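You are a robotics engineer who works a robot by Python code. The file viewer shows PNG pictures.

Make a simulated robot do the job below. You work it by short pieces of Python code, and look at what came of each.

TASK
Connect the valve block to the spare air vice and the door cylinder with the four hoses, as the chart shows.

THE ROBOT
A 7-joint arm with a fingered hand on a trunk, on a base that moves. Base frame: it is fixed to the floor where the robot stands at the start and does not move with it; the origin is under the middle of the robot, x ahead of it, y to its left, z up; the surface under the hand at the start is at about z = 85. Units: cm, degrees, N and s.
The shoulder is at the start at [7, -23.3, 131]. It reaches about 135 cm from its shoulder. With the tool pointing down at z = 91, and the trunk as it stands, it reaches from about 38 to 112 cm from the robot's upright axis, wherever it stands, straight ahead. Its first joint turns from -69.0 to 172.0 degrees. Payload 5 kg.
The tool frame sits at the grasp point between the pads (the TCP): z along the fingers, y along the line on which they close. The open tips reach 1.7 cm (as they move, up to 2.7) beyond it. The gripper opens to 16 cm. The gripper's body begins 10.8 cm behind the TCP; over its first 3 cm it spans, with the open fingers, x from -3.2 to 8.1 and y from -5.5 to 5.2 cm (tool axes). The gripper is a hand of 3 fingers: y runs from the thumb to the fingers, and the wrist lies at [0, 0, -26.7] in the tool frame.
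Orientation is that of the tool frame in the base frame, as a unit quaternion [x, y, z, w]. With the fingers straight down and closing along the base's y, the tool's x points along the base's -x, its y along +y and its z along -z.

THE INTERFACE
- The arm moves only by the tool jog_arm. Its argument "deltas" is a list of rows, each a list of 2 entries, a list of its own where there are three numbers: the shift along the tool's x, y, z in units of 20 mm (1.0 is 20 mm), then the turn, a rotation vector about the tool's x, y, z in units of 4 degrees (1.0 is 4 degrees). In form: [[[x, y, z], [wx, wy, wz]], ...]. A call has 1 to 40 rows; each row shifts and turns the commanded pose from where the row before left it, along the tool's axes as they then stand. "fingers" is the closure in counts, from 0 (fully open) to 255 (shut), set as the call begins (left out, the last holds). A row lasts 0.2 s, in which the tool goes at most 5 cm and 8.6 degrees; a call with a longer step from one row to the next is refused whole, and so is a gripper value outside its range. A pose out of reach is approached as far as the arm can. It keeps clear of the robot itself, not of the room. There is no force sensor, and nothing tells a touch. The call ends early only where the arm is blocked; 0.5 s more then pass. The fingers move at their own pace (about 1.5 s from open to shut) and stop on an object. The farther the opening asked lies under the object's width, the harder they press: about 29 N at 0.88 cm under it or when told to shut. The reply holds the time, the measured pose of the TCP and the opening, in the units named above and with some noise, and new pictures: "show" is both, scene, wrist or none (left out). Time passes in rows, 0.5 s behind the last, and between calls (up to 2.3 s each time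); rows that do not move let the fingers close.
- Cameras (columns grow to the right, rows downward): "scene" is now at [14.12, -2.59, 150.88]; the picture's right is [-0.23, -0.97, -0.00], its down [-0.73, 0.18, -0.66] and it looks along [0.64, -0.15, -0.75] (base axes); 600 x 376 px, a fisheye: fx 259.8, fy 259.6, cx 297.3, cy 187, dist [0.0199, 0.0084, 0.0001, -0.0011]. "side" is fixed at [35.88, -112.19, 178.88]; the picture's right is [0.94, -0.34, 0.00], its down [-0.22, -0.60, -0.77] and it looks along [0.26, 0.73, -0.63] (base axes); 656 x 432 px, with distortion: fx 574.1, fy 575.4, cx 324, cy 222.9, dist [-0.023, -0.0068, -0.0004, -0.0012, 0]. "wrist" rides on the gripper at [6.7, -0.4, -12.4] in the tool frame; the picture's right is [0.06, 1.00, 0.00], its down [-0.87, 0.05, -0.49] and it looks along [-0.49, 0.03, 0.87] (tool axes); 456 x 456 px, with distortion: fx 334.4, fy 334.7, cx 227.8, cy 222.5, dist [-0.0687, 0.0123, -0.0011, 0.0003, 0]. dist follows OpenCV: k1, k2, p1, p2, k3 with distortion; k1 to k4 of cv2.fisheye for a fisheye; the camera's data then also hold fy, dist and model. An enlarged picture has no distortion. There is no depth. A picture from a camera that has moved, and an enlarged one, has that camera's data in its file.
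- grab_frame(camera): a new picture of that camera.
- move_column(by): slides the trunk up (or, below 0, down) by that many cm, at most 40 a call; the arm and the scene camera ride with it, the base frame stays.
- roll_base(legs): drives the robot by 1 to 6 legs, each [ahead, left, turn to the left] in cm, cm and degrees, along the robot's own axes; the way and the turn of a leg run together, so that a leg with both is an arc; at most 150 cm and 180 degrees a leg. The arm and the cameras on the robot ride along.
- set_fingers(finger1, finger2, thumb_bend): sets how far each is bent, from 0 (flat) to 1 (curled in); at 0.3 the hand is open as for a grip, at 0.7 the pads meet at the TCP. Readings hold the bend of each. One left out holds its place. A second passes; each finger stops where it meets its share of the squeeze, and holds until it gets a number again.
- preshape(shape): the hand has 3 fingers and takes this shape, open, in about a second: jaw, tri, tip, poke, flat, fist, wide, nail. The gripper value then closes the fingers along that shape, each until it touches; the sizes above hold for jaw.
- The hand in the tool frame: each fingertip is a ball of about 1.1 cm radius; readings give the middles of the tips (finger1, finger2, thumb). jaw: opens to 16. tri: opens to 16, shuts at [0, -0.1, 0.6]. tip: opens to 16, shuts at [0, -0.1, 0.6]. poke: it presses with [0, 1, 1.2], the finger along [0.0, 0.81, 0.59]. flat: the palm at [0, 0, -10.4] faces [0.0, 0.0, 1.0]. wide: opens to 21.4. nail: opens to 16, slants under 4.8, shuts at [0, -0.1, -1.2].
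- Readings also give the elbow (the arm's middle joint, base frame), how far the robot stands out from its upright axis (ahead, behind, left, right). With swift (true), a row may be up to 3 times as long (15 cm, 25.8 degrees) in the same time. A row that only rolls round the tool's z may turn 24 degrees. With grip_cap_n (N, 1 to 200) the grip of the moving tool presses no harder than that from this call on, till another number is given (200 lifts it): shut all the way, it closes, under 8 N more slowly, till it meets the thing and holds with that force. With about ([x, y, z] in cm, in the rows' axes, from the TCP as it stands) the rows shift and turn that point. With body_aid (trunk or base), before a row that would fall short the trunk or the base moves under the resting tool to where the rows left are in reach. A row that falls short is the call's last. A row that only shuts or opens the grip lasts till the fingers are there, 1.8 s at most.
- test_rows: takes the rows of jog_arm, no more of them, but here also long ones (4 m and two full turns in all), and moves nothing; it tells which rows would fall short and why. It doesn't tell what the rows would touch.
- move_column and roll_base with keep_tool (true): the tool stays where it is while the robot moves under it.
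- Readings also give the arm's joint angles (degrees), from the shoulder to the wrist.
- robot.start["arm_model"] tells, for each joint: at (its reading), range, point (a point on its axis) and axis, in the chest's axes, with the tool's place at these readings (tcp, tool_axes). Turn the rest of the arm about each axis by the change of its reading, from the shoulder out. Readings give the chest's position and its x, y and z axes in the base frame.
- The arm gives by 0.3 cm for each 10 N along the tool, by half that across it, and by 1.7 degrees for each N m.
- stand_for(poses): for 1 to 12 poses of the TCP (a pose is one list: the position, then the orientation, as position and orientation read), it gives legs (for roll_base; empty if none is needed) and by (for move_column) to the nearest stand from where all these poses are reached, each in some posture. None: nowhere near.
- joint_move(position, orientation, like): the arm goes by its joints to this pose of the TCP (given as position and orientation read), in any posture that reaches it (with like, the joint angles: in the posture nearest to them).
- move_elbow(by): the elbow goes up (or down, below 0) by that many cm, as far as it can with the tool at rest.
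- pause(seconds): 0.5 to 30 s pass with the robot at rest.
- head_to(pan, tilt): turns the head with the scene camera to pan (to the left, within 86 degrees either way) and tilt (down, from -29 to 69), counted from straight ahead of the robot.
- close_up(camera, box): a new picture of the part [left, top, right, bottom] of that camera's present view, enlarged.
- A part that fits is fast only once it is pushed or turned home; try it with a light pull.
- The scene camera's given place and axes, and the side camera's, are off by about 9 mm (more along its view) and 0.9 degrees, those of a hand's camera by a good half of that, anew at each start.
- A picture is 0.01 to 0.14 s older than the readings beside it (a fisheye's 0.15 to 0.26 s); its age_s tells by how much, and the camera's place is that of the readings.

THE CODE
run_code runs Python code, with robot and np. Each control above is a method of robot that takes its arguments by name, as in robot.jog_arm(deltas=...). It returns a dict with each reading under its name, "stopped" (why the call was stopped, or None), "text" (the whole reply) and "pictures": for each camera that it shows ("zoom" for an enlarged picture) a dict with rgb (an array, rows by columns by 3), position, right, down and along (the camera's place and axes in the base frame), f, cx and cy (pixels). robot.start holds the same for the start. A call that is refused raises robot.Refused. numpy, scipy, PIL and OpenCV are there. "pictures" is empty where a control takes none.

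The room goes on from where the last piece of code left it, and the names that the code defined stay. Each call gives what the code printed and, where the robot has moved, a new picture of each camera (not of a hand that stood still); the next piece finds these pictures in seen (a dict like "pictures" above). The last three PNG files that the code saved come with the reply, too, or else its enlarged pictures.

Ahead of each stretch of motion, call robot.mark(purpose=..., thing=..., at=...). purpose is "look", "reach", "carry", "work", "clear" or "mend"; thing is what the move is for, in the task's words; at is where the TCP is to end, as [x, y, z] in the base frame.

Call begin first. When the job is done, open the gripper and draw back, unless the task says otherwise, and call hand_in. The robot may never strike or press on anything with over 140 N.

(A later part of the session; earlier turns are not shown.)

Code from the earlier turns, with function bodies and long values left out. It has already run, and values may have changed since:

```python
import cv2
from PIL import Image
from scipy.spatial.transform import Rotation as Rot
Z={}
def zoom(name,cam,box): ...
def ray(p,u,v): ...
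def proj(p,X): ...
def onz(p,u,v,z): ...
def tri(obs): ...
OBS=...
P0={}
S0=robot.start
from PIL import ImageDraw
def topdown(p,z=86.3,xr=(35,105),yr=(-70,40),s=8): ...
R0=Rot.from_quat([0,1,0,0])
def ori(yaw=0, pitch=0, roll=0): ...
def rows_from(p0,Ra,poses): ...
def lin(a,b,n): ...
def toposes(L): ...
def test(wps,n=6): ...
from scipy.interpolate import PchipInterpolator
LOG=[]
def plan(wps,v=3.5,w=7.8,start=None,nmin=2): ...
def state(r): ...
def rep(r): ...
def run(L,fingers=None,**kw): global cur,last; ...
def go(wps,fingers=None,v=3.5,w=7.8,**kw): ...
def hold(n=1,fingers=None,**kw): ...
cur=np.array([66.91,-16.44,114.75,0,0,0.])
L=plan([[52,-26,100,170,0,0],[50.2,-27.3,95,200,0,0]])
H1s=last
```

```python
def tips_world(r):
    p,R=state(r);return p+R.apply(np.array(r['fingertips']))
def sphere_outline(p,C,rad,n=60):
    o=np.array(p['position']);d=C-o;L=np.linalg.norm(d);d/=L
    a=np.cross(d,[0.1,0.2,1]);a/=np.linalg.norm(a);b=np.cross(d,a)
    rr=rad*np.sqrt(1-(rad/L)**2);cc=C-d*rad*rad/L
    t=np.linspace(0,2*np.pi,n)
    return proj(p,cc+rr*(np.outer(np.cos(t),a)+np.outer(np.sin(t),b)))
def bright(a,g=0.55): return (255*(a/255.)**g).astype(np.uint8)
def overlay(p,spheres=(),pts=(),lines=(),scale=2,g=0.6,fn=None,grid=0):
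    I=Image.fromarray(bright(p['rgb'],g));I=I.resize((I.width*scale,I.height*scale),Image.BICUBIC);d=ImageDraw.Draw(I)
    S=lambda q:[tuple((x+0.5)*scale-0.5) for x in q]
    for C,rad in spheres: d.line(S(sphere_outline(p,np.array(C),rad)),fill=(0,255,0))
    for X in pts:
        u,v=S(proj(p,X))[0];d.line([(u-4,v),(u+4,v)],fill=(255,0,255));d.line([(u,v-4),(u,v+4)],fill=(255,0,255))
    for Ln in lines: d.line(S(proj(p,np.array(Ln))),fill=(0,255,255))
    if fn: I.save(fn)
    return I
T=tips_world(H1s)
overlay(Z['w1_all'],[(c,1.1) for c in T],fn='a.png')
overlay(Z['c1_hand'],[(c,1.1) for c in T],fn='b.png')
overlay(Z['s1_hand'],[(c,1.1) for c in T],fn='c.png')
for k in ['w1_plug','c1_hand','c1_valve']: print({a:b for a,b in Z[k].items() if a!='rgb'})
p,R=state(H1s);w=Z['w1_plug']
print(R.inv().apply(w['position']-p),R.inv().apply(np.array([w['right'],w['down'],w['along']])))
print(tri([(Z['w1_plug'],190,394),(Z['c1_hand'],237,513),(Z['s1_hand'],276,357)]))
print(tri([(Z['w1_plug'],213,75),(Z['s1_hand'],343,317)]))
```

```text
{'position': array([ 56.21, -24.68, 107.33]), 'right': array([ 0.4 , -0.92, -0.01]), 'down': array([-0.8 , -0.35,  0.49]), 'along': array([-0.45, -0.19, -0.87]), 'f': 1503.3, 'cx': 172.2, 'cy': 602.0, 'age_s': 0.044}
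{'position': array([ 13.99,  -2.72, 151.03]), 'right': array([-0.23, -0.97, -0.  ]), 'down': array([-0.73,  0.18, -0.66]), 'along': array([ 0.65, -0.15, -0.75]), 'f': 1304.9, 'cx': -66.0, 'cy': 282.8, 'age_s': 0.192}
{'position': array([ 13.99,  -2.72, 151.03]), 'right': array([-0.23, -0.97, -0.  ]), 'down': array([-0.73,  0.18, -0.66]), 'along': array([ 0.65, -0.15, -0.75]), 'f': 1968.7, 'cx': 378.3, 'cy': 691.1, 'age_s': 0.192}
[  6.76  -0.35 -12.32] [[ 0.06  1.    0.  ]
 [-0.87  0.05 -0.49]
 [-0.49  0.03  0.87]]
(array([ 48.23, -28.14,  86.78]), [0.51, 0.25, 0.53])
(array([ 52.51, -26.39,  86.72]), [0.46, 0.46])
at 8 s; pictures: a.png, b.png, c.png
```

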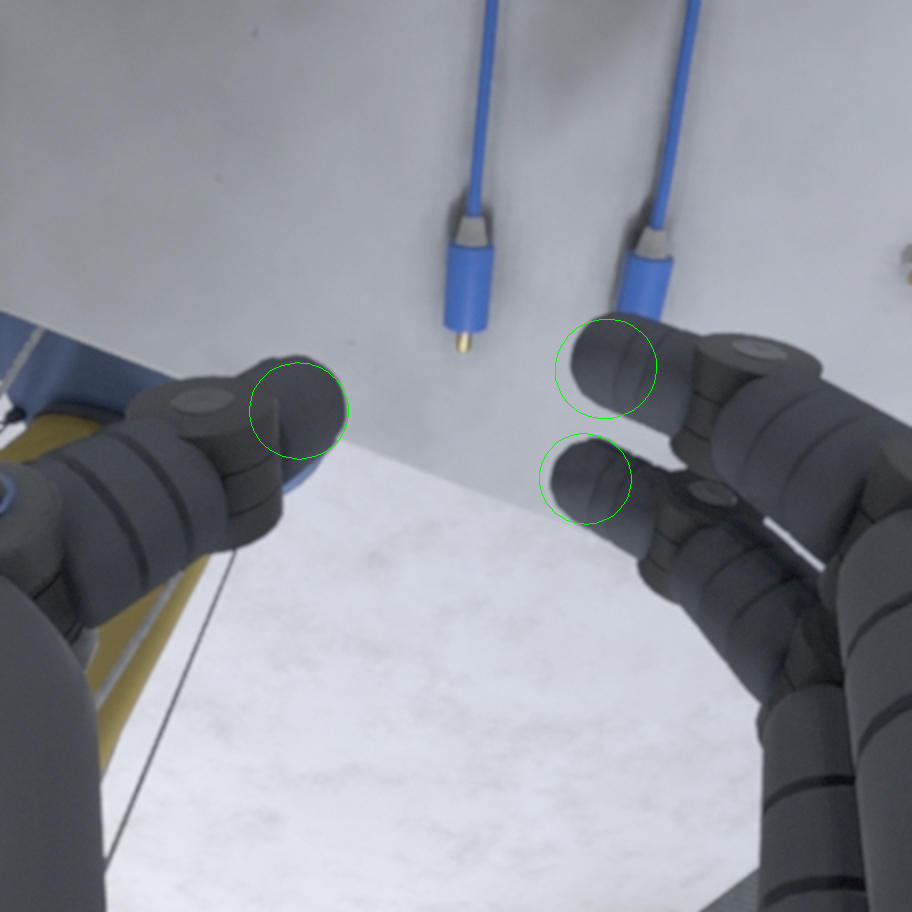

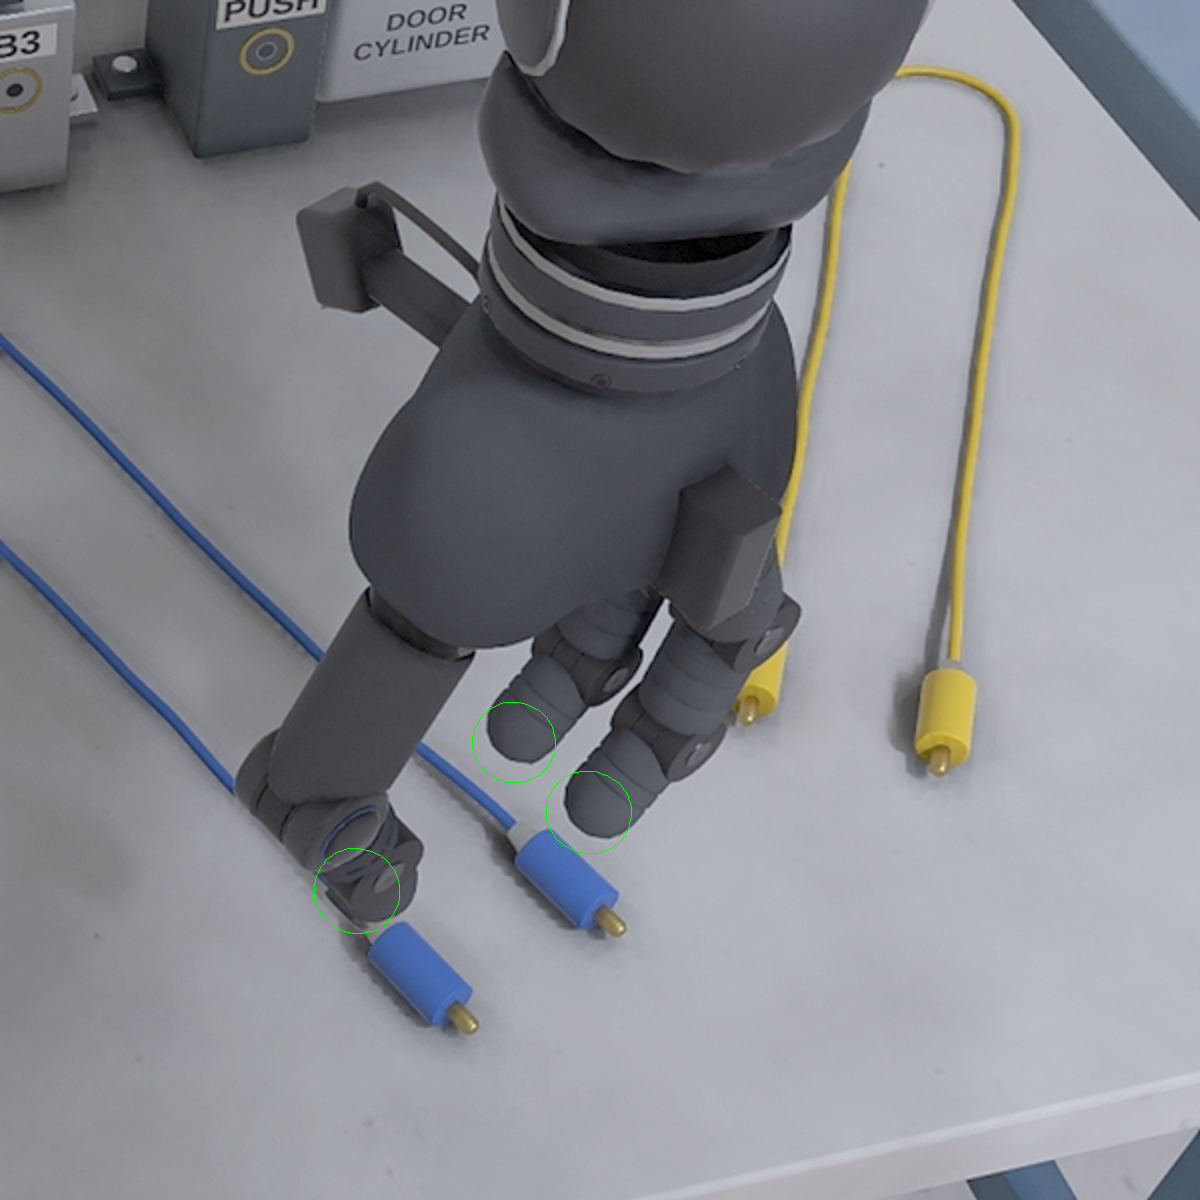

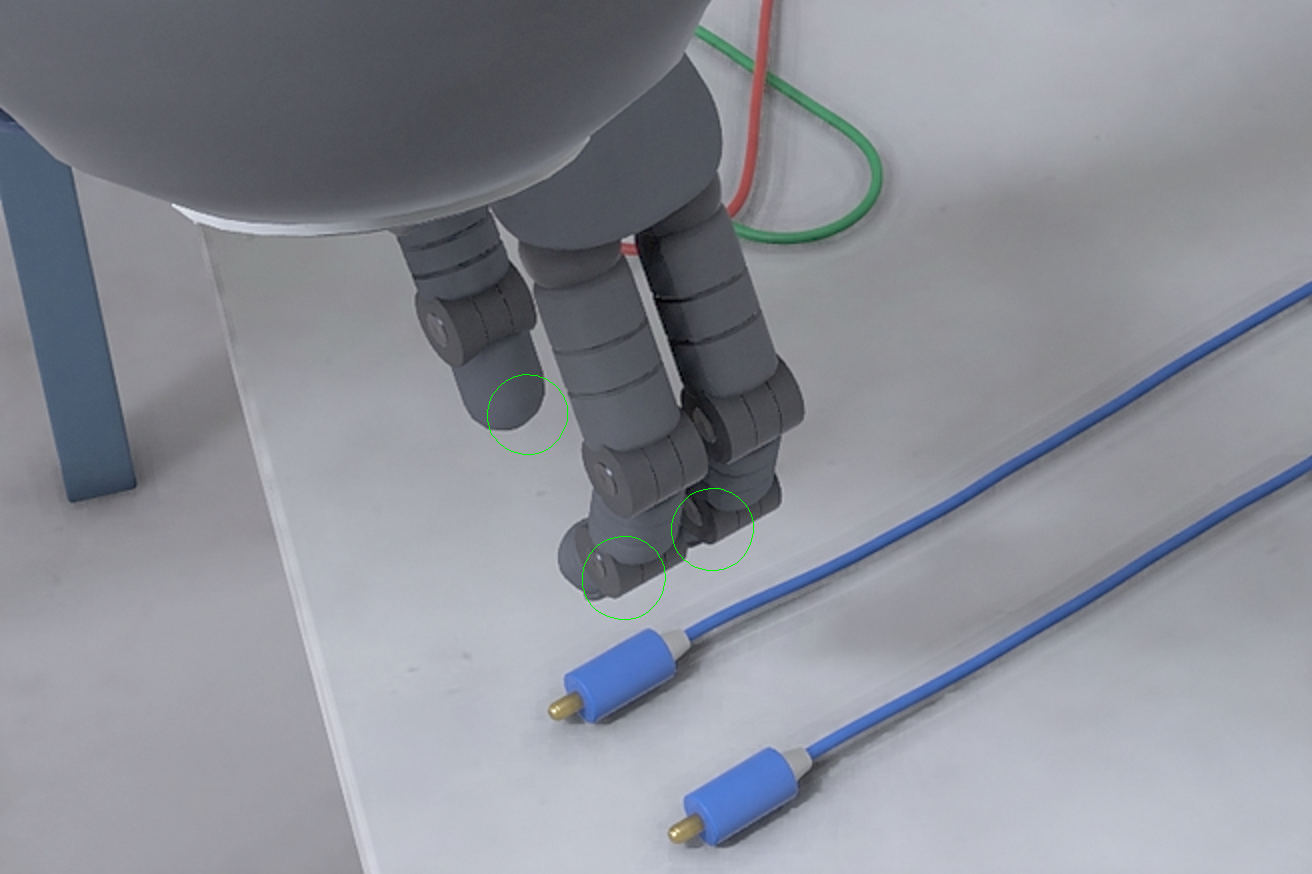

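```python
from scipy.optimize import least_squares
def camkind(name): return {'c':'scene','s':'side','w':'wrist'}[name[0]]
CAL={k:np.zeros(6) for k in ['scene','side','wrist']}
def corr(p,kind,cal=None):
    c=(cal or CAL)[kind]
    M=np.array([p['right'],p['down'],p['along']],float).T
    U,_,Vt=np.linalg.svd(M);M=U@Vt
    q=dict(p);q['position']=np.array(p['position'])+M@c[:3]
    M2=M@Rot.from_rotvec(np.radians(c[3:])).as_matrix()
    q['right'],q['down'],q['along']=M2.T
    return q
def C(name): return corr(Z[name],camkind(name))
OBS['b1tip']+=[('w1_plug',190,395),('c1_hand',237,513),('s1_hand',276,357)]
OBS['b1back']+=[('w1_plug',213,76),('s1_hand',343,317)]
OBS['b2back']+=[('w1_plug2',239,109),('s1_hand',403,377),('c1_hand',257,414)]
OBS['b2tip']+=[('c1_hand',311,465),('s1_hand',336,418)]
for k,uv in zip(['A1','B1','A2','B2','A3','B3'],[(134,387),(206.5,376),(278,365),(348.5,354),(419,343),(488,331.5)]): OBS[k].append(('c1_valve',)+uv)
T0=tips_world(S0)
KN=[('w1_all',148.8,201.8,T[2],0.07),('w1_all',308.3,179.8,T[0],0.07),('w1_all',296.8,240.8,T[1],0.07),
    ('c1_hand',261.8,362.8,T[0],0.1),('c1_hand',300.8,400.3,T[1],0.1),('s1_hand',251.3,194.8,T[2],0.1),('s1_hand',297.3,279.8,T[1],0.12),
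    ('s_hand',352,364,T0[2],0.15),('s_hand',245,227,T0[0],0.12),('s_hand',286,219,T0[1],0.12)]
PORTS=['A1','B1','A2','B2','A3','B3','CLAMP','OPEN','PUSH','PULL']
PT=dict(P0)
def BA(verbose=True):
    global CAL,PT
    names=list(OBS.keys())
    for k in names:
        if k not in PT: PT[k]=tri([(C(n),u,v) for n,u,v in OBS[k]])[0]
    used=sorted(set([o[0] for k in names for o in OBS[k]]+[o[0] for o in KN]))
    def unpack(x):
        cal={'scene':x[0:6],'side':x[6:12],'wrist':x[12:18]}
        return cal,{k:x[18+3*i:21+3*i] for i,k in enumerate(names)}
    def res(x,show=False):
        cal,P=unpack(x);cam={n:corr(Z[n],camkind(n),cal) for n in used};r=[]
        for k in names:
            for n,u,v in OBS[k]:
                p=cam[n];dist=np.linalg.norm(P[k]-p['position'])
                e=(proj(p,P[k])[0]-[u,v])*dist/p['f']
                sg=(0.05 if k in PORTS else 0.07)
                r+=list(e/sg)
                if show and np.abs(e).max()>0.1: print(k,n,e)
        for n,u,v,X,sg in KN:
            p=cam[n];dist=np.linalg.norm(X-p['position']);e=(proj(p,X)[0]-[u,v])*dist/p['f'];r+=list(e/sg)
            if show: print('known',n,e)
        for k,s in [('scene',1),('side',1),('wrist',0.55)]:
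            r+=list(cal[k][:3]/(np.array([0.5,0.5,0.9])*s))+list(cal[k][3:]/(0.55*s))
        zp=np.array([P[k][2] for k in PORTS]);r+=list((zp-zp.mean())/0.04)
        zz=np.array([P[k][2] for k in names if k.endswith('tip') or k.endswith('back')]);r+=list((zz-zz.mean())/0.08)
        return np.array(r)
    x0=np.r_[CAL['scene'],CAL['side'],CAL['wrist'],np.concatenate([PT[k] for k in names])]
    s=least_squares(res,x0,loss='soft_l1',f_scale=2)
    CAL,P=unpack(s.x);PT.update(P)
    cov=np.linalg.inv(s.jac.T@s.jac);sd=np.sqrt(np.diag(cov))
    if verbose:
        res(s.x,True);print(CAL,s.cost)
        for i,k in enumerate(names): print(k,P[k],sd[18+3*i:21+3*i])
BA()
```

```text
known w1_all [-0.09  0.06]
known w1_all [0.   0.07]
known w1_all [ 0.01 -0.07]
known c1_hand [-0.03  0.05]
known c1_hand [-0.08 -0.1 ]
known s1_hand [-0.06  0.07]
known s1_hand [ 0.09 -0.09]
known s_hand [ 0.14 -0.  ]
known s_hand [0.03 0.05]
known s_hand [0.05 0.08]
{'scene': array([-0.38, -0.35,  0.36, -0.42,  0.21,  0.77]), 'side': array([-0.11,  0.05,  0.6 , -0.3 ,  0.36,  0.09]), 'wrist': array([-0.12,  0.11,  0.78,  0.23,  0.21, -0.16])} 16.312371727937354
A1 [87.69 -8.37 90.12] [0.12 0.11 0.12]
B1 [ 87.63 -11.86  90.1 ] [0.11 0.1  0.12]
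A2 [ 87.57 -15.34  90.09] [0.11 0.1  0.12]
B2 [ 87.51 -18.82  90.09] [0.11 0.09 0.12]
A3 [ 87.43 -22.31  90.11] [0.11 0.09 0.12]
B3 [ 87.36 -25.78  90.12] [0.11 0.09 0.12]
CLAMP [88.    9.28 90.12] [0.14 0.16 0.12]
OPEN [87.89  3.32 90.11] [0.13 0.14 0.12]
PUSH [ 87.14 -35.52  90.12] [0.11 0.1  0.12]
PULL [ 86.9  -48.48  90.12] [0.13 0.12 0.12]
y1tip [ 56.48 -40.78  86.  ] [0.08 0.08 0.1 ]
y1back [ 60.25 -43.42  86.04] [0.08 0.09 0.11]
y2tip [ 53.2  -45.57  85.96] [0.08 0.1  0.1 ]
y2back [ 56.98 -48.21  86.02] [0.09 0.1  0.1 ]
b1tip [ 48.32 -28.2   86.  ] [0.05 0.05 0.09]
b1back [ 52.61 -26.63  86.02] [0.05 0.05 0.1 ]
b2tip [ 50.3  -33.67  86.01] [0.06 0.06 0.1 ]
b2back [ 54.58 -32.11  86.  ] [0.05 0.05 0.1 ]
r1back [70.38 18.25 86.  ] [0.14 0.17 0.11]
r2back [64.96 20.44 86.  ] [0.14 0.18 0.11]
g1back [53.13 19.95 86.05] [0.13 0.18 0.11]
g2back [47.76 17.14 86.04] [0.12 0.18 0.11]
at 8 s; pictures: none, as the robot has not moved
```

```python
w=C('w1_plug');zc=86.0
pts={'tip':(190,398),'frontL':(140,331),'frontR':(250,338),'rearL':(149,136),'rearR':(266,143),'coneL':(189,75),'coneR':(238,76),'conebL':(174,129),'conebR':(246,133),'pinL':(173,375),'pinR':(209,378),'hoseL':(202,30),'hoseR':(232,31)}
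Q={k:onz(w,*v,zc) for k,v in pts.items()}
ax=(Q['frontL']+Q['frontR'])/2-(Q['rearL']+Q['rearR'])/2;print('body len',np.linalg.norm(ax),'yaw',np.degrees(np.arctan2(ax[1],ax[0])));ax/=np.linalg.norm(ax)
F=(Q['frontL']+Q['frontR'])/2
for k in Q: print(k,Q[k],round((Q[k]-F)@ax,2),round(np.cross(ax,Q[k]-F)[2],2))
# block geometry
for nm,a,b in [('top front right corner',(556,187),(361,305)),('top front left',(44,266),(199,72)),('bottom front right',(550,336),(348,421)),
   ('sol3 top front right',(514,145),(357,251)),('sol3 bottom front right',(514,181),(359,281)),('blk3 top front right',(481,50),(419,196))]:
    print(nm,tri([(C('c_valve'),*a),(C('s_valve'),*b)]))
for nm,a,b in [('vice top front right',(492,273),(291,264)),('vice bottom right',(524,420),(287,388)),('jaw top front right',(438,186),(304,184)),('jaw bot front right',(453,256),(302,242))]:
    print(nm,tri([(C('c_vice'),*a),(C('s_vice'),*b)]))
for nm,a,b in [('cyl top front right',(487,258),(361,281)),('cyl bottom right',(448,408),(340,395))]:
    print(nm,tri([(C('c_cyl'),*a),(C('s_cyl'),*b)]))
# finger joints in the tool frame
p,R=state(H1s)
def tool(X): return R.inv().apply(X-p)
print('thumb DIP cap(-x)',tool(tri([(C('c1_hand'),194.5,438.5),(C('s1_hand'),218,162)])[0]))
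print('f2 DIP cap(-x)',tool(tri([(C('c1_hand'),350,377),(C('s1_hand'),299.5,284)])[0]))
print('f2 PIP cap(-x)',tool(tri([(C('c1_hand'),385,319),(C('s1_hand'),304,240)])[0]))
def on_tool_x(cam,u,v,x):
    o,d=ray(cam,u,v);o=tool(o);d=R.inv().apply(d);return o+d*(x-o[0])/d[0]
print('thumb PIP cap',on_tool_x(C('c1_hand'),176,417,-1.45),'thumb DIP cap +x',on_tool_x(C('w1_all'),101,199.5,1.3))
```

```text
body len 2.742062767869342 yaw -159.44622349508347
tip [ 48.29 -28.19  86.  ] 0.97 -0.01
frontL [ 48.93 -27.12  86.  ] -0.01 -0.79
frontR [ 49.47 -28.61  86.  ] 0.01 0.79
rearL [ 51.5  -26.16  86.  ] -2.74 -0.79
rearR [ 52.05 -27.64  86.  ] -2.74 0.79
coneL [ 52.43 -26.34  86.  ] -3.56 -0.3
coneR [ 52.68 -26.93  86.  ] -3.58 0.35
conebL [ 51.72 -26.43  86.  ] -2.85 -0.46
conebR [ 52.06 -27.34  86.  ] -2.86 0.51
pinL [ 48.51 -27.82  86.  ] 0.63 -0.28
pinR [ 48.68 -28.32  86.  ] 0.65 0.24
hoseL [ 53.01 -26.26  86.  ] -4.13 -0.16
hoseR [ 53.16 -26.63  86.  ] -4.14 0.23
top front right corner (array([ 87.3 , -27.81,  93.49]), [0.01, 0.01])
top front left (array([87.78, -6.3 , 93.38]), [0.01, 0.01])
bottom front right (array([ 87.31, -27.96,  85.37]), [0.01, 0.01])
sol3 top front right (array([ 87.74, -26.04,  95.59]), [0.02, 0.02])
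sol3 bottom front right (array([ 87.99, -26.18,  93.6 ]), [0.01, 0.01])
blk3 top front right (array([ 91.27, -25.58,  97.91]), [0.04, 0.04])
vice top front right (array([87.8 , -1.02, 93.6 ]), [0.03, 0.03])
vice bottom right (array([87.97, -1.07, 85.38]), [0.02, 0.02])
jaw top front right (array([88.91,  0.37, 97.43]), [0.12, 0.12])
jaw bot front right (array([89.03,  0.38, 93.8 ]), [0.04, 0.04])
cyl top front right (array([ 86.84, -50.52,  93.8 ]), [0.11, 0.11])
cyl bottom right (array([ 87.01, -50.74,  85.37]), [0.0, 0.0])
thumb DIP cap(-x) [-1.27 -4.48 -2.02]
f2 DIP cap(-x) [-2.61  5.24 -1.27]
f2 PIP cap(-x) [-2.68  6.29 -5.36]
thumb PIP cap [-1.45 -6.37 -5.39] thumb DIP cap +x [ 1.3  -4.47 -1.93]
at 8 s; pictures: none, as the robot has not moved
```

```python
PHI=23.3; PIN=np.array([-0.745,-0.055,0.85])
def ori(yaw=0,phi=0,roll=0):
    # yaw: heading of the pin; roll>0 leans the hand to the right about the pin; phi: hand turned against the plug
    return Rot.from_euler('z',yaw,degrees=True)*Rot.from_euler('x',roll,degrees=True)*Rot.from_euler('z',phi,degrees=True)*R0
def pose_for(P,yaw,roll=0,phi=PHI,pin=None):
    R=ori(yaw,phi,roll);return np.r_[np.array(P)-R.apply(PIN if pin is None else pin),yaw,phi,roll]
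zoom('c1_red','scene',[170,190,215,235])
for k,(a,b) in {'r1':((206,97),(284,103)),'r2':((163,178),(241,188))}.items():
    A=onz(C('c_rg'),*a,86.0);B=onz(C('c_rg'),*b,86.0);d=A-B;print(k,A,B,np.linalg.norm(d),np.degrees(np.arctan2(d[1],d[0])))
for nm,rl in [('PULL',0),('PULL',-20),('B1',-35),('A1',-40),('CLAMP',-30),('OPEN',-25),('A3',-40)]:
    P=PT[nm];print(nm,rl)
    test([pose_for(P+[-8,0,3],-1,rl),pose_for(P+[-1.9,0,0],-1,rl)],n=12)
```

```text
c1_red (600, 600, 3) 2238.2 1265.8 59.8
r1 [71.92 22.61 86.  ] [70.35 18.25 86.  ] 4.640069960531278 70.12961449193752
r2 [66.7  24.63 86.  ] [64.94 20.44 86.  ] 4.540059502393862 67.22629208507509
PULL 0
every row is in reach
fingertips at the last pose, as now bent (base frame): [[81.4, -46.1, 90.3], [84.2, -45.0, 90.3], [85.4, -51.8, 90.4]]
PULL -20
every row is in reach
fingertips at the last pose, as now bent (base frame): [[81.3, -46.1, 89.6], [84.1, -45.0, 89.2], [85.3, -51.4, 91.6]]
B1 -35
every row is in reach
fingertips at the last pose, as now bent (base frame): [[82.1, -9.7, 89.0], [84.9, -8.8, 88.3], [86.1, -14.4, 92.3]]
A1 -40
every row is in reach
fingertips at the last pose, as now bent (base frame): [[82.1, -6.4, 88.9], [84.9, -5.6, 88.1], [86.1, -10.8, 92.6]]
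CLAMP -30
every row is in reach
fingertips at the last pose, as now bent (base frame): [[82.5, 11.5, 89.2], [85.3, 12.5, 88.7], [86.5, 6.6, 92.2]]
OPEN -25
every row is in reach
fingertips at the last pose, as now bent (base frame): [[82.4, 5.6, 89.5], [85.1, 6.6, 89.0], [86.3, 0.4, 91.9]]
A3 -40
every row is in reach
fingertips at the last pose, as now bent (base frame): [[81.9, -20.4, 88.9], [84.7, -19.5, 88.1], [85.9, -24.7, 92.6]]
at 8 s; pictures: scene, wrist, side, 043_zoom.png
```

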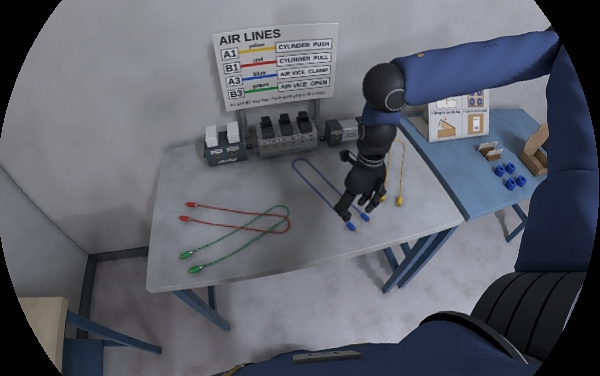

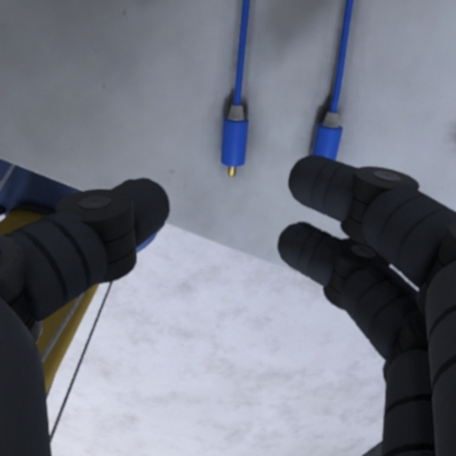

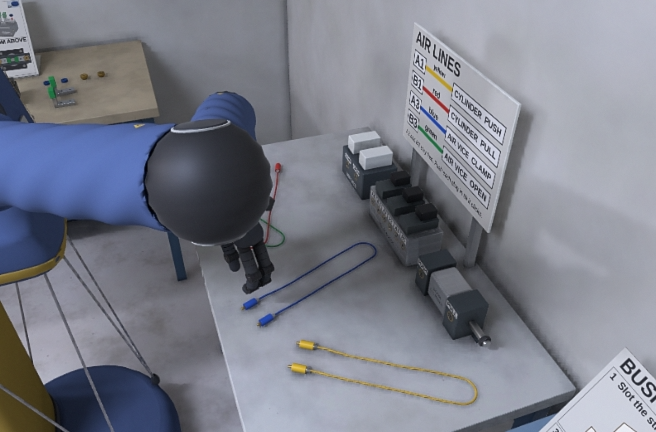

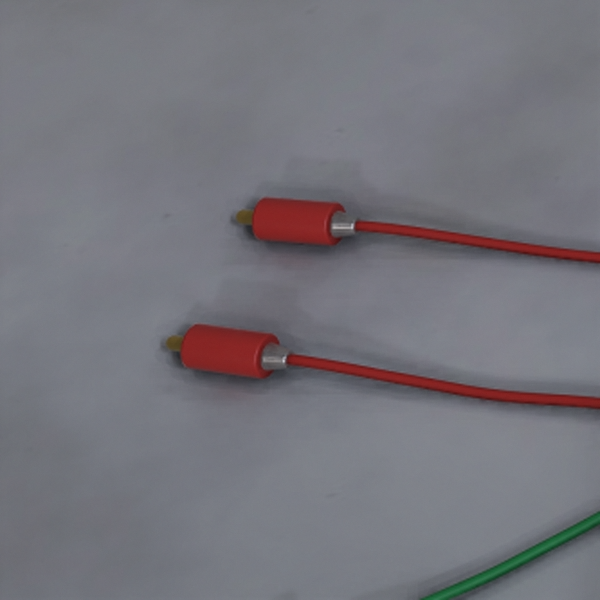

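```python
def dirv(yaw): return np.array([np.cos(np.radians(yaw)),np.sin(np.radians(yaw)),0])
SP=2.9  # pin tip to pinch point
G=pose_for(np.array([71.92,22.61,86.0])-SP*dirv(70),70);print(G)
robot.mark(purpose='reach',thing='red hose, first plug',at=[float(a) for a in G[:3]])
r=go([[62,0,97,130,12,0],G+[0,0,4.5,0,0,0]],fingers=208)
zoom('w2_plug','wrist',[150,100,330,280])
```

```text
[70.92 19.14 86.85 70.   23.3   0.  ]
t 12.0 pos [70.5  19.27 91.3 ] cmd [70.92 19.14 91.35 70.   23.3   0.  ] err [-0.42  0.13 -0.05] rot err [0.16 0.17 0.1 ] stopped None
  width 2.85 tips [[1.47, 2.49, 0.63], [-1.55, 2.46, 0.69], [0.05, -2.67, 0.43]] bend [0.63, 0.63, 0.63] J [101.2, 1.1, -109.1, 91.7, -70.7, 10.4, -2.8] elbow [62.44, -20.69, 140.45] chest [0.76, -0.17, 130.79] base [0.07, -0.05, -0.2]
w2_plug (456, 456, 3) 835.8 196.8 310.5
at 12 s; pictures: scene, wrist, side, 053_zoom.png
```

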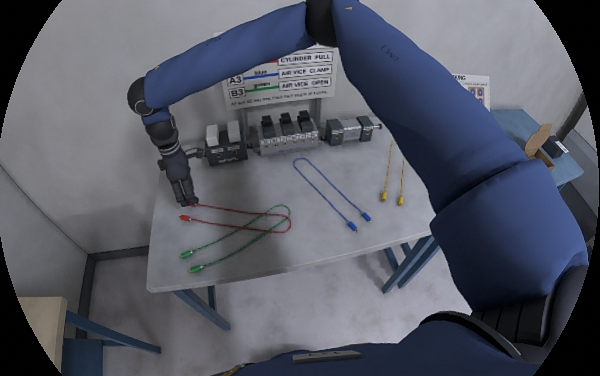

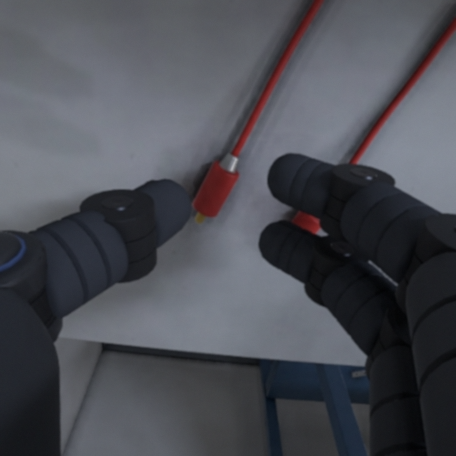

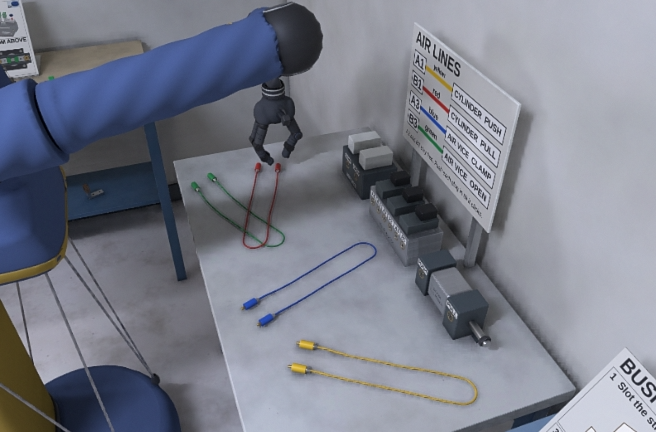

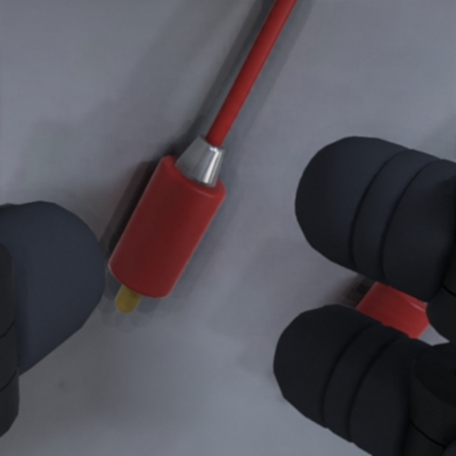

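```python
H2s=last
from scipy.spatial import ConvexHull
BL,BR,PL=2.8,0.8,1.0
def axis(yaw,pit): 
    y,p=np.radians([yaw,pit]);return np.array([np.cos(y)*np.cos(p),np.sin(y)*np.cos(p),np.sin(p)])
def rings(tip,d,prof,n=40):
    a=np.cross(d,[0,0,1.]);a/=np.linalg.norm(a);b=np.cross(d,a);t=np.linspace(0,2*np.pi,n,endpoint=False)
    return np.concatenate([tip-d*s+r*(np.outer(np.cos(t),a)+np.outer(np.sin(t),b)) for s,r in prof])
BODY=[(PL,BR-0.09),(PL+0.03,BR-0.03),(PL+0.09,BR),(PL+BL-0.09,BR),(PL+BL-0.03,BR-0.03),(PL+BL,BR-0.09)]
PINP=[(0,0.05),(0.04,0.14),(0.12,0.22),(0.27,0.27),(PL,0.27)]
CONE=[(PL+BL,0.5),(PL+BL+0.8,0.32)]
def hull(cam,X):
    q=proj(cam,X);h=ConvexHull(q);return q[h.vertices],h.equations
def colmask(rgb,col):
    a=cv2.GaussianBlur(rgb.astype(np.float32),(0,0),0.8);R_,G_,B_=a[...,0],a[...,1],a[...,2];s=a.sum(2)+15
    f={'red':(R_-np.maximum(G_,B_))/s,'green':(G_-np.maximum(R_,B_*0.9))/s,'blue':(B_-np.maximum(R_,G_))/s,'yellow':(np.minimum(R_,G_*1.15)-B_)/s}[col]
    return f
THR={'red':0.14,'green':0.09,'blue':0.15,'yellow':0.14}
def edgepts(name,col,tip,d):
    cam=C(name);f=colmask(cam['rgb'],col);m=(f>THR[col]).astype(np.uint8)
    dist=np.linalg.norm(tip-cam['position']);ppc=cam['f']/dist
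    k=int(ppc*0.62)|1
    mo=cv2.morphologyEx(m,cv2.MORPH_OPEN,cv2.getStructuringElement(cv2.MORPH_ELLIPSE,(k,k)))
    n,lab,st,cen=cv2.connectedComponentsWithStats(mo)
    c=proj(cam,tip-d*2.4)[0];i=1+np.argmin(np.linalg.norm(cen[1:]-c,axis=1))
    keep=cv2.dilate((lab==i).astype(np.uint8),cv2.getStructuringElement(cv2.MORPH_ELLIPSE,(k//2*2-1,)*2))
    up=3
    fu=cv2.resize(f,None,fx=up,fy=up,interpolation=cv2.INTER_LINEAR);ku=cv2.resize(keep,None,fx=up,fy=up,interpolation=cv2.INTER_NEAREST)
    cs,_=cv2.findContours(((fu>THR[col])&(ku>0)).astype(np.uint8),cv2.RETR_EXTERNAL,cv2.CHAIN_APPROX_NONE)
    cc=max(cs,key=len)[:,0];cc=cc[::max(1,len(cc)//150)]
    return (cc+0.5)/up-0.5,ppc
def fitplug(names,col,tip,yaw,pit=0,zfix=None,pitfix=False,extra=None,show=True,fn='fit.png'):
    tip=np.array(tip,float);E=[(C(n),)+edgepts(n,col,tip,axis(yaw,pit)) for n in names]
    def res(x,fs):
        d=axis(x[3],x[4]);X=rings(x[:3],d,BODY);r=[]
        for cam,e,ppc in E:
            _,eq=hull(cam,X);sd=(e@eq[:,:2].T+eq[:,2]).max(1)/ppc
            s=np.where(sd<0,fs,fs*2);r.append(np.sign(sd)*s*np.sqrt(np.log1p((sd/s)**2))/0.03/3)
        if zfix is not None: r.append([(x[2]-2.4*d[2]-zfix)/0.01])
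        if pitfix: r.append([(x[4]-pit)/0.1])
        if extra: r.append(extra(x[:3],d))
        return np.concatenate(r)
    x=np.r_[tip,yaw,pit]
    for fs in [0.5,0.1,0.03,0.015]:
        s=least_squares(res,x,args=(fs,),diff_step=None,x_scale=[.1,.1,.1,2,2]);x=s.x
    if show: showplug(names,x,fn,E)
    return x
def showplug(names,x,fn='fit.png',E=None,pts=()):
    ims=[];d=axis(x[3],x[4])
    for i,n in enumerate(names):
        cam=C(n);c=proj(cam,x[:3]-d*1.8)[0];ppc=cam['f']/np.linalg.norm(x[:3]-cam['position']);h=3.6*ppc;sc=600/(2*h)
        M=np.array([[sc,0,300-c[0]*sc],[0,sc,300-c[1]*sc]])
        I=Image.fromarray(cv2.warpAffine(bright(cam['rgb'],0.65),M,(600,600),flags=cv2.INTER_CUBIC));D=ImageDraw.Draw(I)
        S=lambda q:[tuple(a*sc+M[:,2]) for a in q]
        for prof,colr in [(BODY,(0,255,255)),(PINP,(255,255,255)),(CONE,(255,0,255))]:
            q,_=hull(cam,rings(x[:3],d,prof));D.line(S(np.r_[q,q[:1]]),fill=colr)
        if E:
            for a in S(E[i][1]): D.point(a,fill=(255,255,0))
        for X in pts:
            u,v=S(proj(cam,X))[0];D.line([(u-7,v),(u+7,v)],fill=(0,255,0));D.line([(u,v-7),(u,v+7)],fill=(0,255,0))
        ims.append(np.array(I))
    Image.fromarray(np.concatenate(ims,1)).save(fn)
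x=fitplug(['w2_plug'],'red',[71.92,22.61,86.0],70,zfix=86.0,pitfix=True);print(x)
x2=fitplug(['c1_red'],'red',[71.92,22.61,86.0],70,zfix=86.0,pitfix=True,fn='f2.png');print(x2)
zoom('s2_hand','side',[235,115,315,185])
overlay(C('s2_hand'),[(c,rr) for c,rr in zip(tips_world(H2s),[.97,.97,1.1])],fn='c.png')
```

```text
[72.08 22.73 86.   69.57 -0.  ]
[71.93 22.54 86.   69.25 -0.  ]
s2_hand (437, 656, 3) 3589.8 634.3 673.8
at 12 s; pictures: fit.png, f2.png, c.png
```

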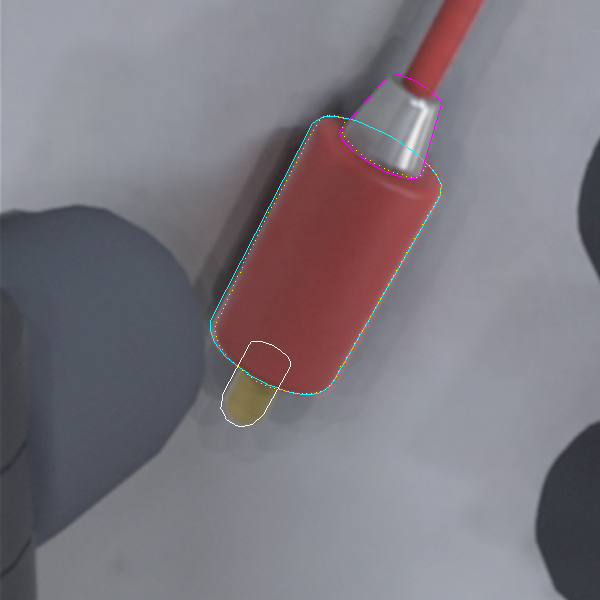

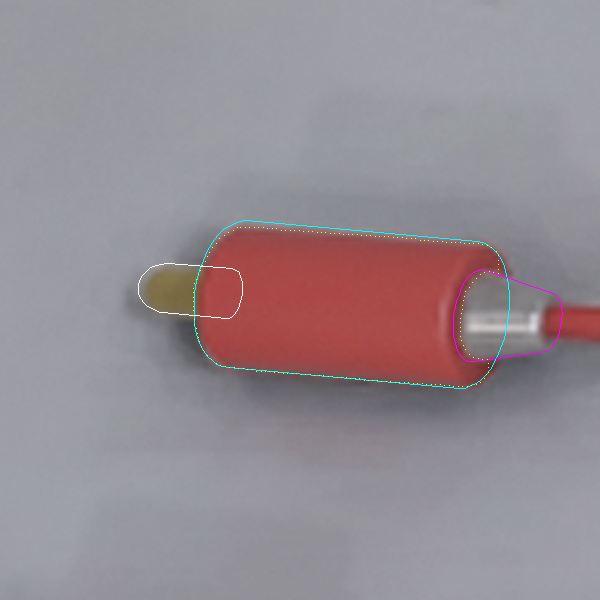

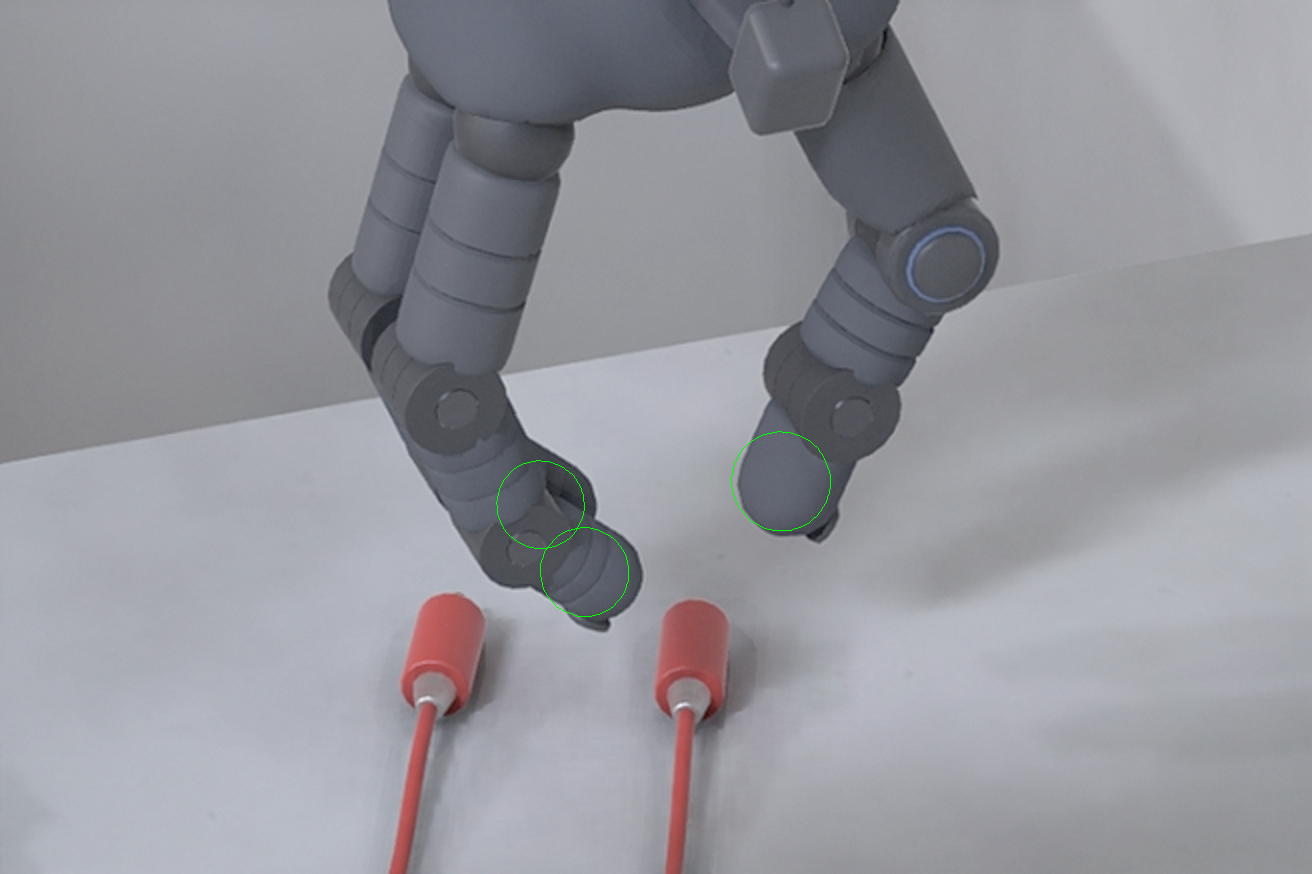

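```python
def err():
    p,R=state(last);return np.r_[p-cur[:3],0,0,0]
G=pose_for(x[:3]-SP*dirv(x[3]),x[3]);G[2]=86.88;print(G)
e=err()
r=go([G-e+[0,0,1.5,0,0,0],G-e],v=1.5)
print('z short',state(r)[0]-G[:3])
zoom('w3','wrist',[150,130,330,310])
zoom('s3','side',[245,140,305,190])
overlay(C('w3'),[(c,rr) for c,rr in zip(tips_world(r),[.97,.97,1.1])],fn='a.png')
overlay(C('s3'),[(c,rr) for c,rr in zip(tips_world(r),[.97,.97,1.1])],fn='c.png')
showplug(['w3'],x)
```

```text
[71.05 19.27 86.88 69.57 23.3   0.  ]
t 13.3 pos [71.18 19.09 86.94] cmd [71.47 19.14 86.93 69.57 23.3   0.  ] err [-0.29 -0.05  0.01] rot err [0.16 0.   0.05] stopped None
  width 2.85 tips [[1.47, 2.49, 0.63], [-1.55, 2.46, 0.69], [0.05, -2.67, 0.43]] bend [0.63, 0.63, 0.63] J [98.4, 0.4, -111.5, 89.9, -68.4, 8.3, -3.5] elbow [62.77, -20.18, 138.33] chest [0.63, -0.12, 131.04] base [0.07, -0.05, -0.2]
z short [ 0.13 -0.18  0.06]
w3 (456, 456, 3) 838.2 196.8 234.0
s3 (437, 656, 3) 5035.2 757.6 725.4
at 13 s; pictures: scene, wrist, side, a.png, c.png, fit.png
```

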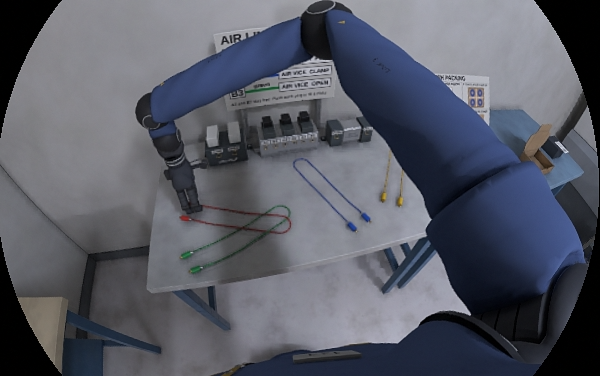

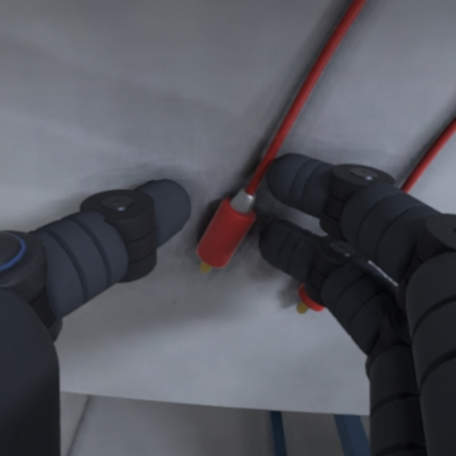

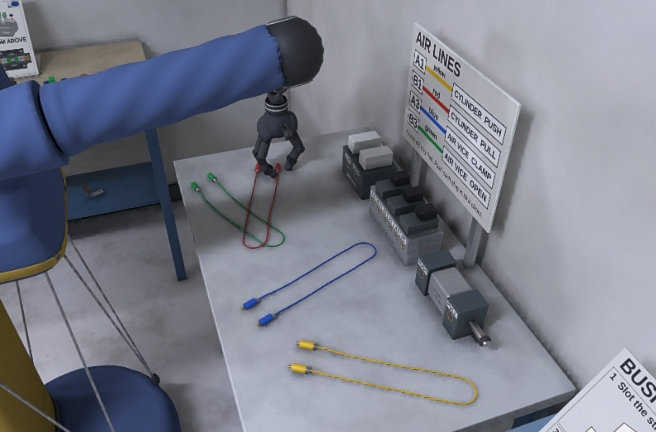

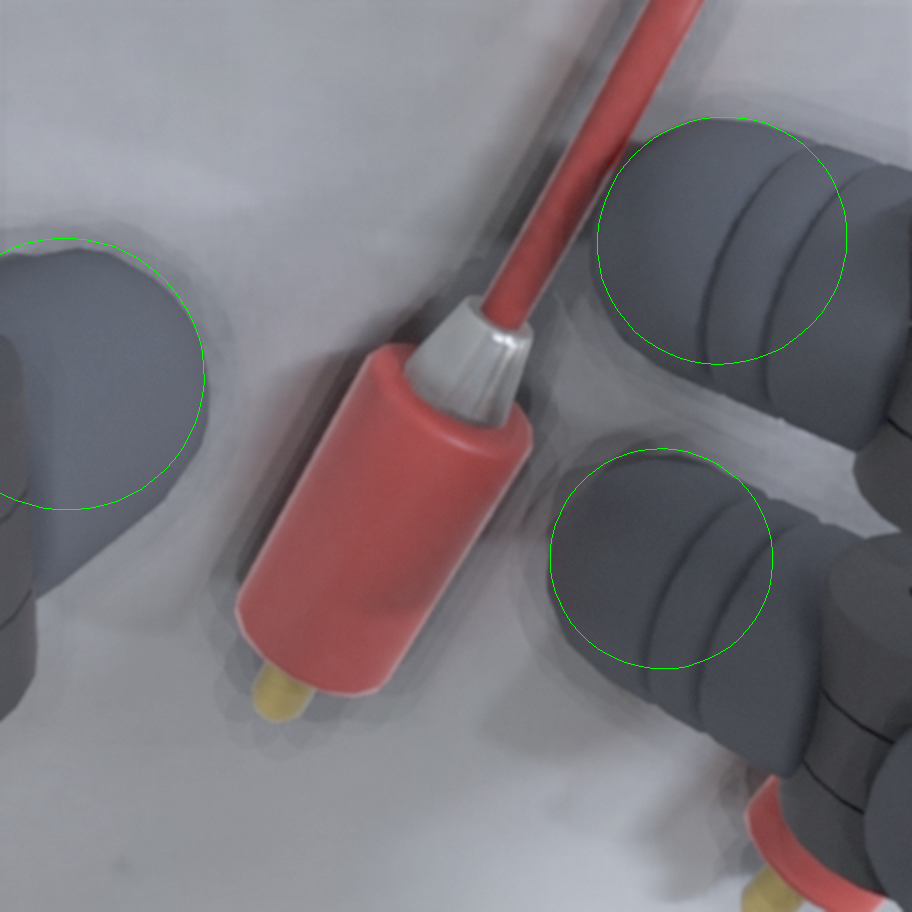

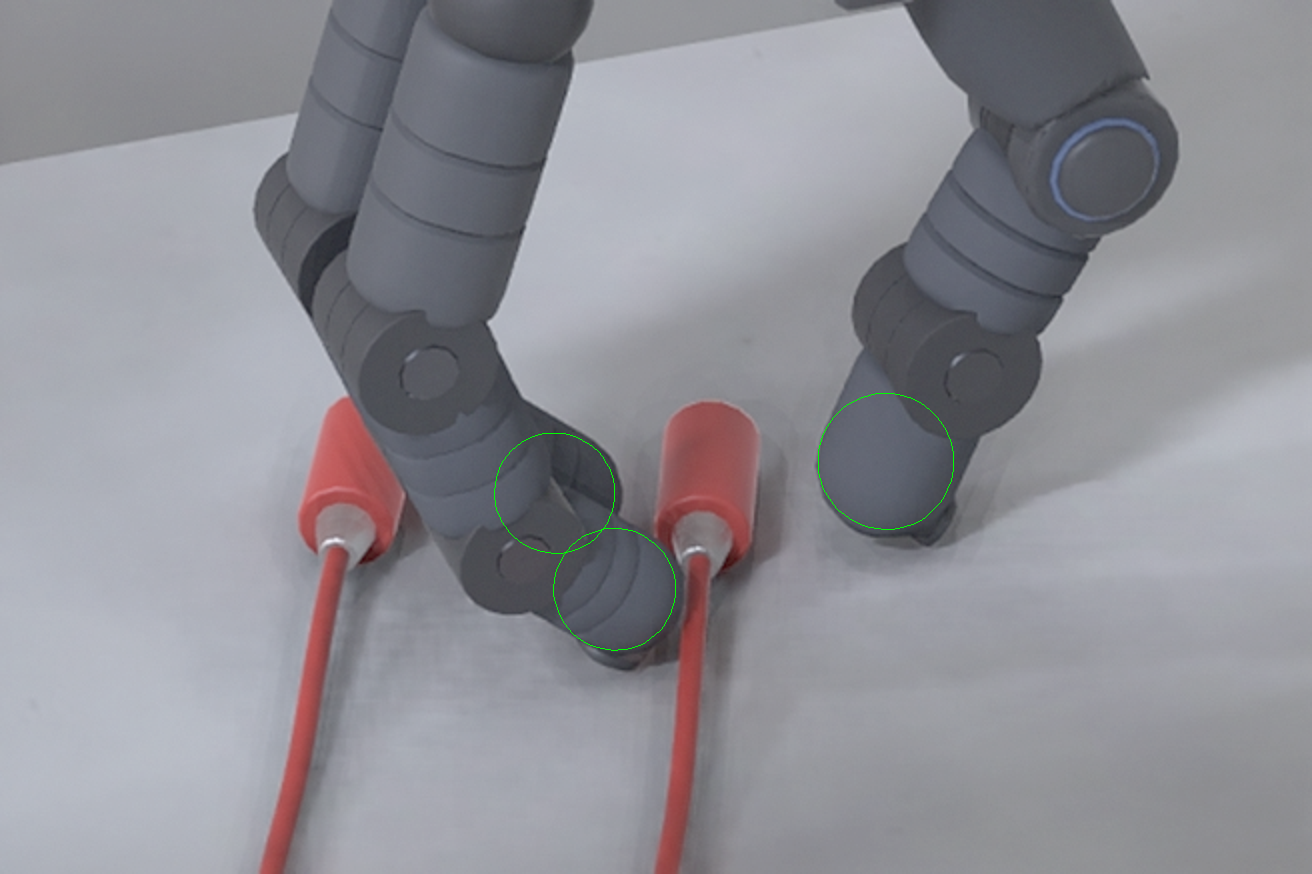

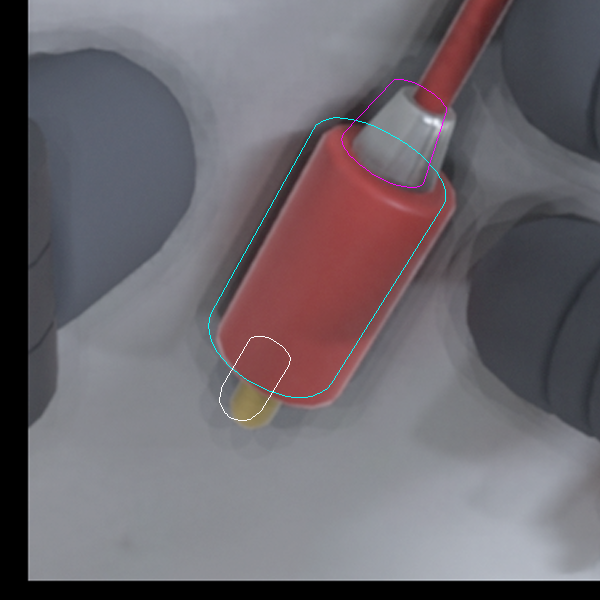

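```python
for i in range(6):
    g=robot.grab_frame(camera='wrist'); print(g['pictures']['wrist']['position'],g['pictures']['wrist']['along'],g.get('position'),g.get('clock'))
print(g['text'])
M_TC=None
w=Z['w3'];p,R=state(last);print(R.inv().apply(w['position']-p))
x3=fitplug(['w3'],'red',x[:3],70,zfix=86.0,pitfix=True);print(x3)
d=axis(*x3[3:]);print('pinch in tool',R.inv().apply(x3[:3]-SP*d-p),R.inv().apply(d))
```

```text
[71.89 12.37 99.4 ] [-0.06  0.49 -0.87] None None
[71.89 12.37 99.4 ] [-0.06  0.49 -0.87] None None
[71.89 12.37 99.4 ] [-0.06  0.49 -0.87] None None
[71.89 12.37 99.4 ] [-0.06  0.49 -0.87] None None
[71.89 12.37 99.4 ] [-0.06  0.49 -0.87] None None
[71.89 12.37 99.4 ] [-0.06  0.49 -0.87] None None
taken
[  6.71  -0.37 -12.48]
[71.94 22.84 86.   70.2   0.  ]
pinch in tool [-1.03  0.17  0.94] [-0.92 -0.39  0.  ]
at 13 s; pictures: fit.png
```

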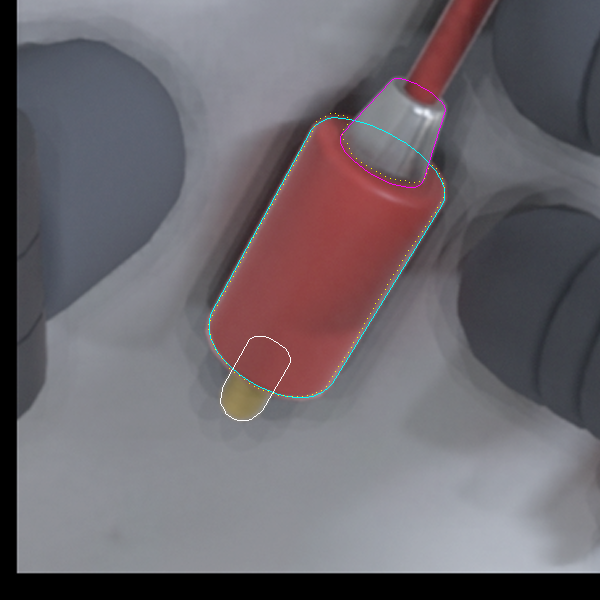

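```python
R=ori(*cur[3:])
t=cur.copy();t[:3]+=R.apply([-0.2,0.22,0.2])
r=run([t])
robot.mark(purpose='reach',thing='red hose, first plug',at=[float(a) for a in G[:3]])
def setf(**k):
    global last
    r=robot.set_fingers(**k);last=r;rep(r);return r
r=setf(finger2=0.7,thumb_bend=0.7)
zoom('w4','wrist',[150,130,330,310])
zoom('s4','side',[245,140,305,190])
overlay(C('w4'),[(c,rr) for c,rr in zip(tips_world(r),[.97,.97,1.1])],fn='a.png')
overlay(C('s4'),[(c,rr) for c,rr in zip(tips_world(r),[.97,.97,1.1])],fn='c.png')
```

```text
t 13.9 pos [70.96 19.36 86.8 ] cmd [71.24 19.32 86.73 69.57 23.3   0.  ] err [-0.28  0.04  0.07] rot err [0.16 0.   0.05] stopped None
  width 2.89 tips [[1.47, 2.47, 0.6], [-1.59, 2.49, 0.59], [0.05, -2.67, 0.43]] bend [0.63, 0.63, 0.63] J [98.4, 0.2, -111.5, 90.0, -68.5, 8.1, -3.2] elbow [62.87, -20.06, 137.88] chest [0.6, -0.12, 131.04] base [0.07, -0.05, -0.2]
t 15.2 pos [70.94 19.39 86.97] cmd [71.24 19.32 86.73 69.57 23.3   0.  ] err [-0.3   0.07  0.24] rot err [0.4  0.09 0.13] stopped None
  width 2.8 tips [[1.48, 2.47, 0.67], [-1.46, 1.8, 0.73], [0.01, -1.5, 0.59]] bend [0.63, 0.66, 0.7] J [98.4, 0.4, -111.4, 89.9, -68.4, 8.3, -3.4] elbow [62.75, -20.13, 137.74] chest [0.6, -0.14, 131.17] base [0.07, -0.05, -0.2]
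w4 (456, 456, 3) 838.2 196.8 234.0
s4 (437, 656, 3) 5035.2 757.6 725.4
at 15 s; pictures: scene, wrist, side, a.png, c.png
```

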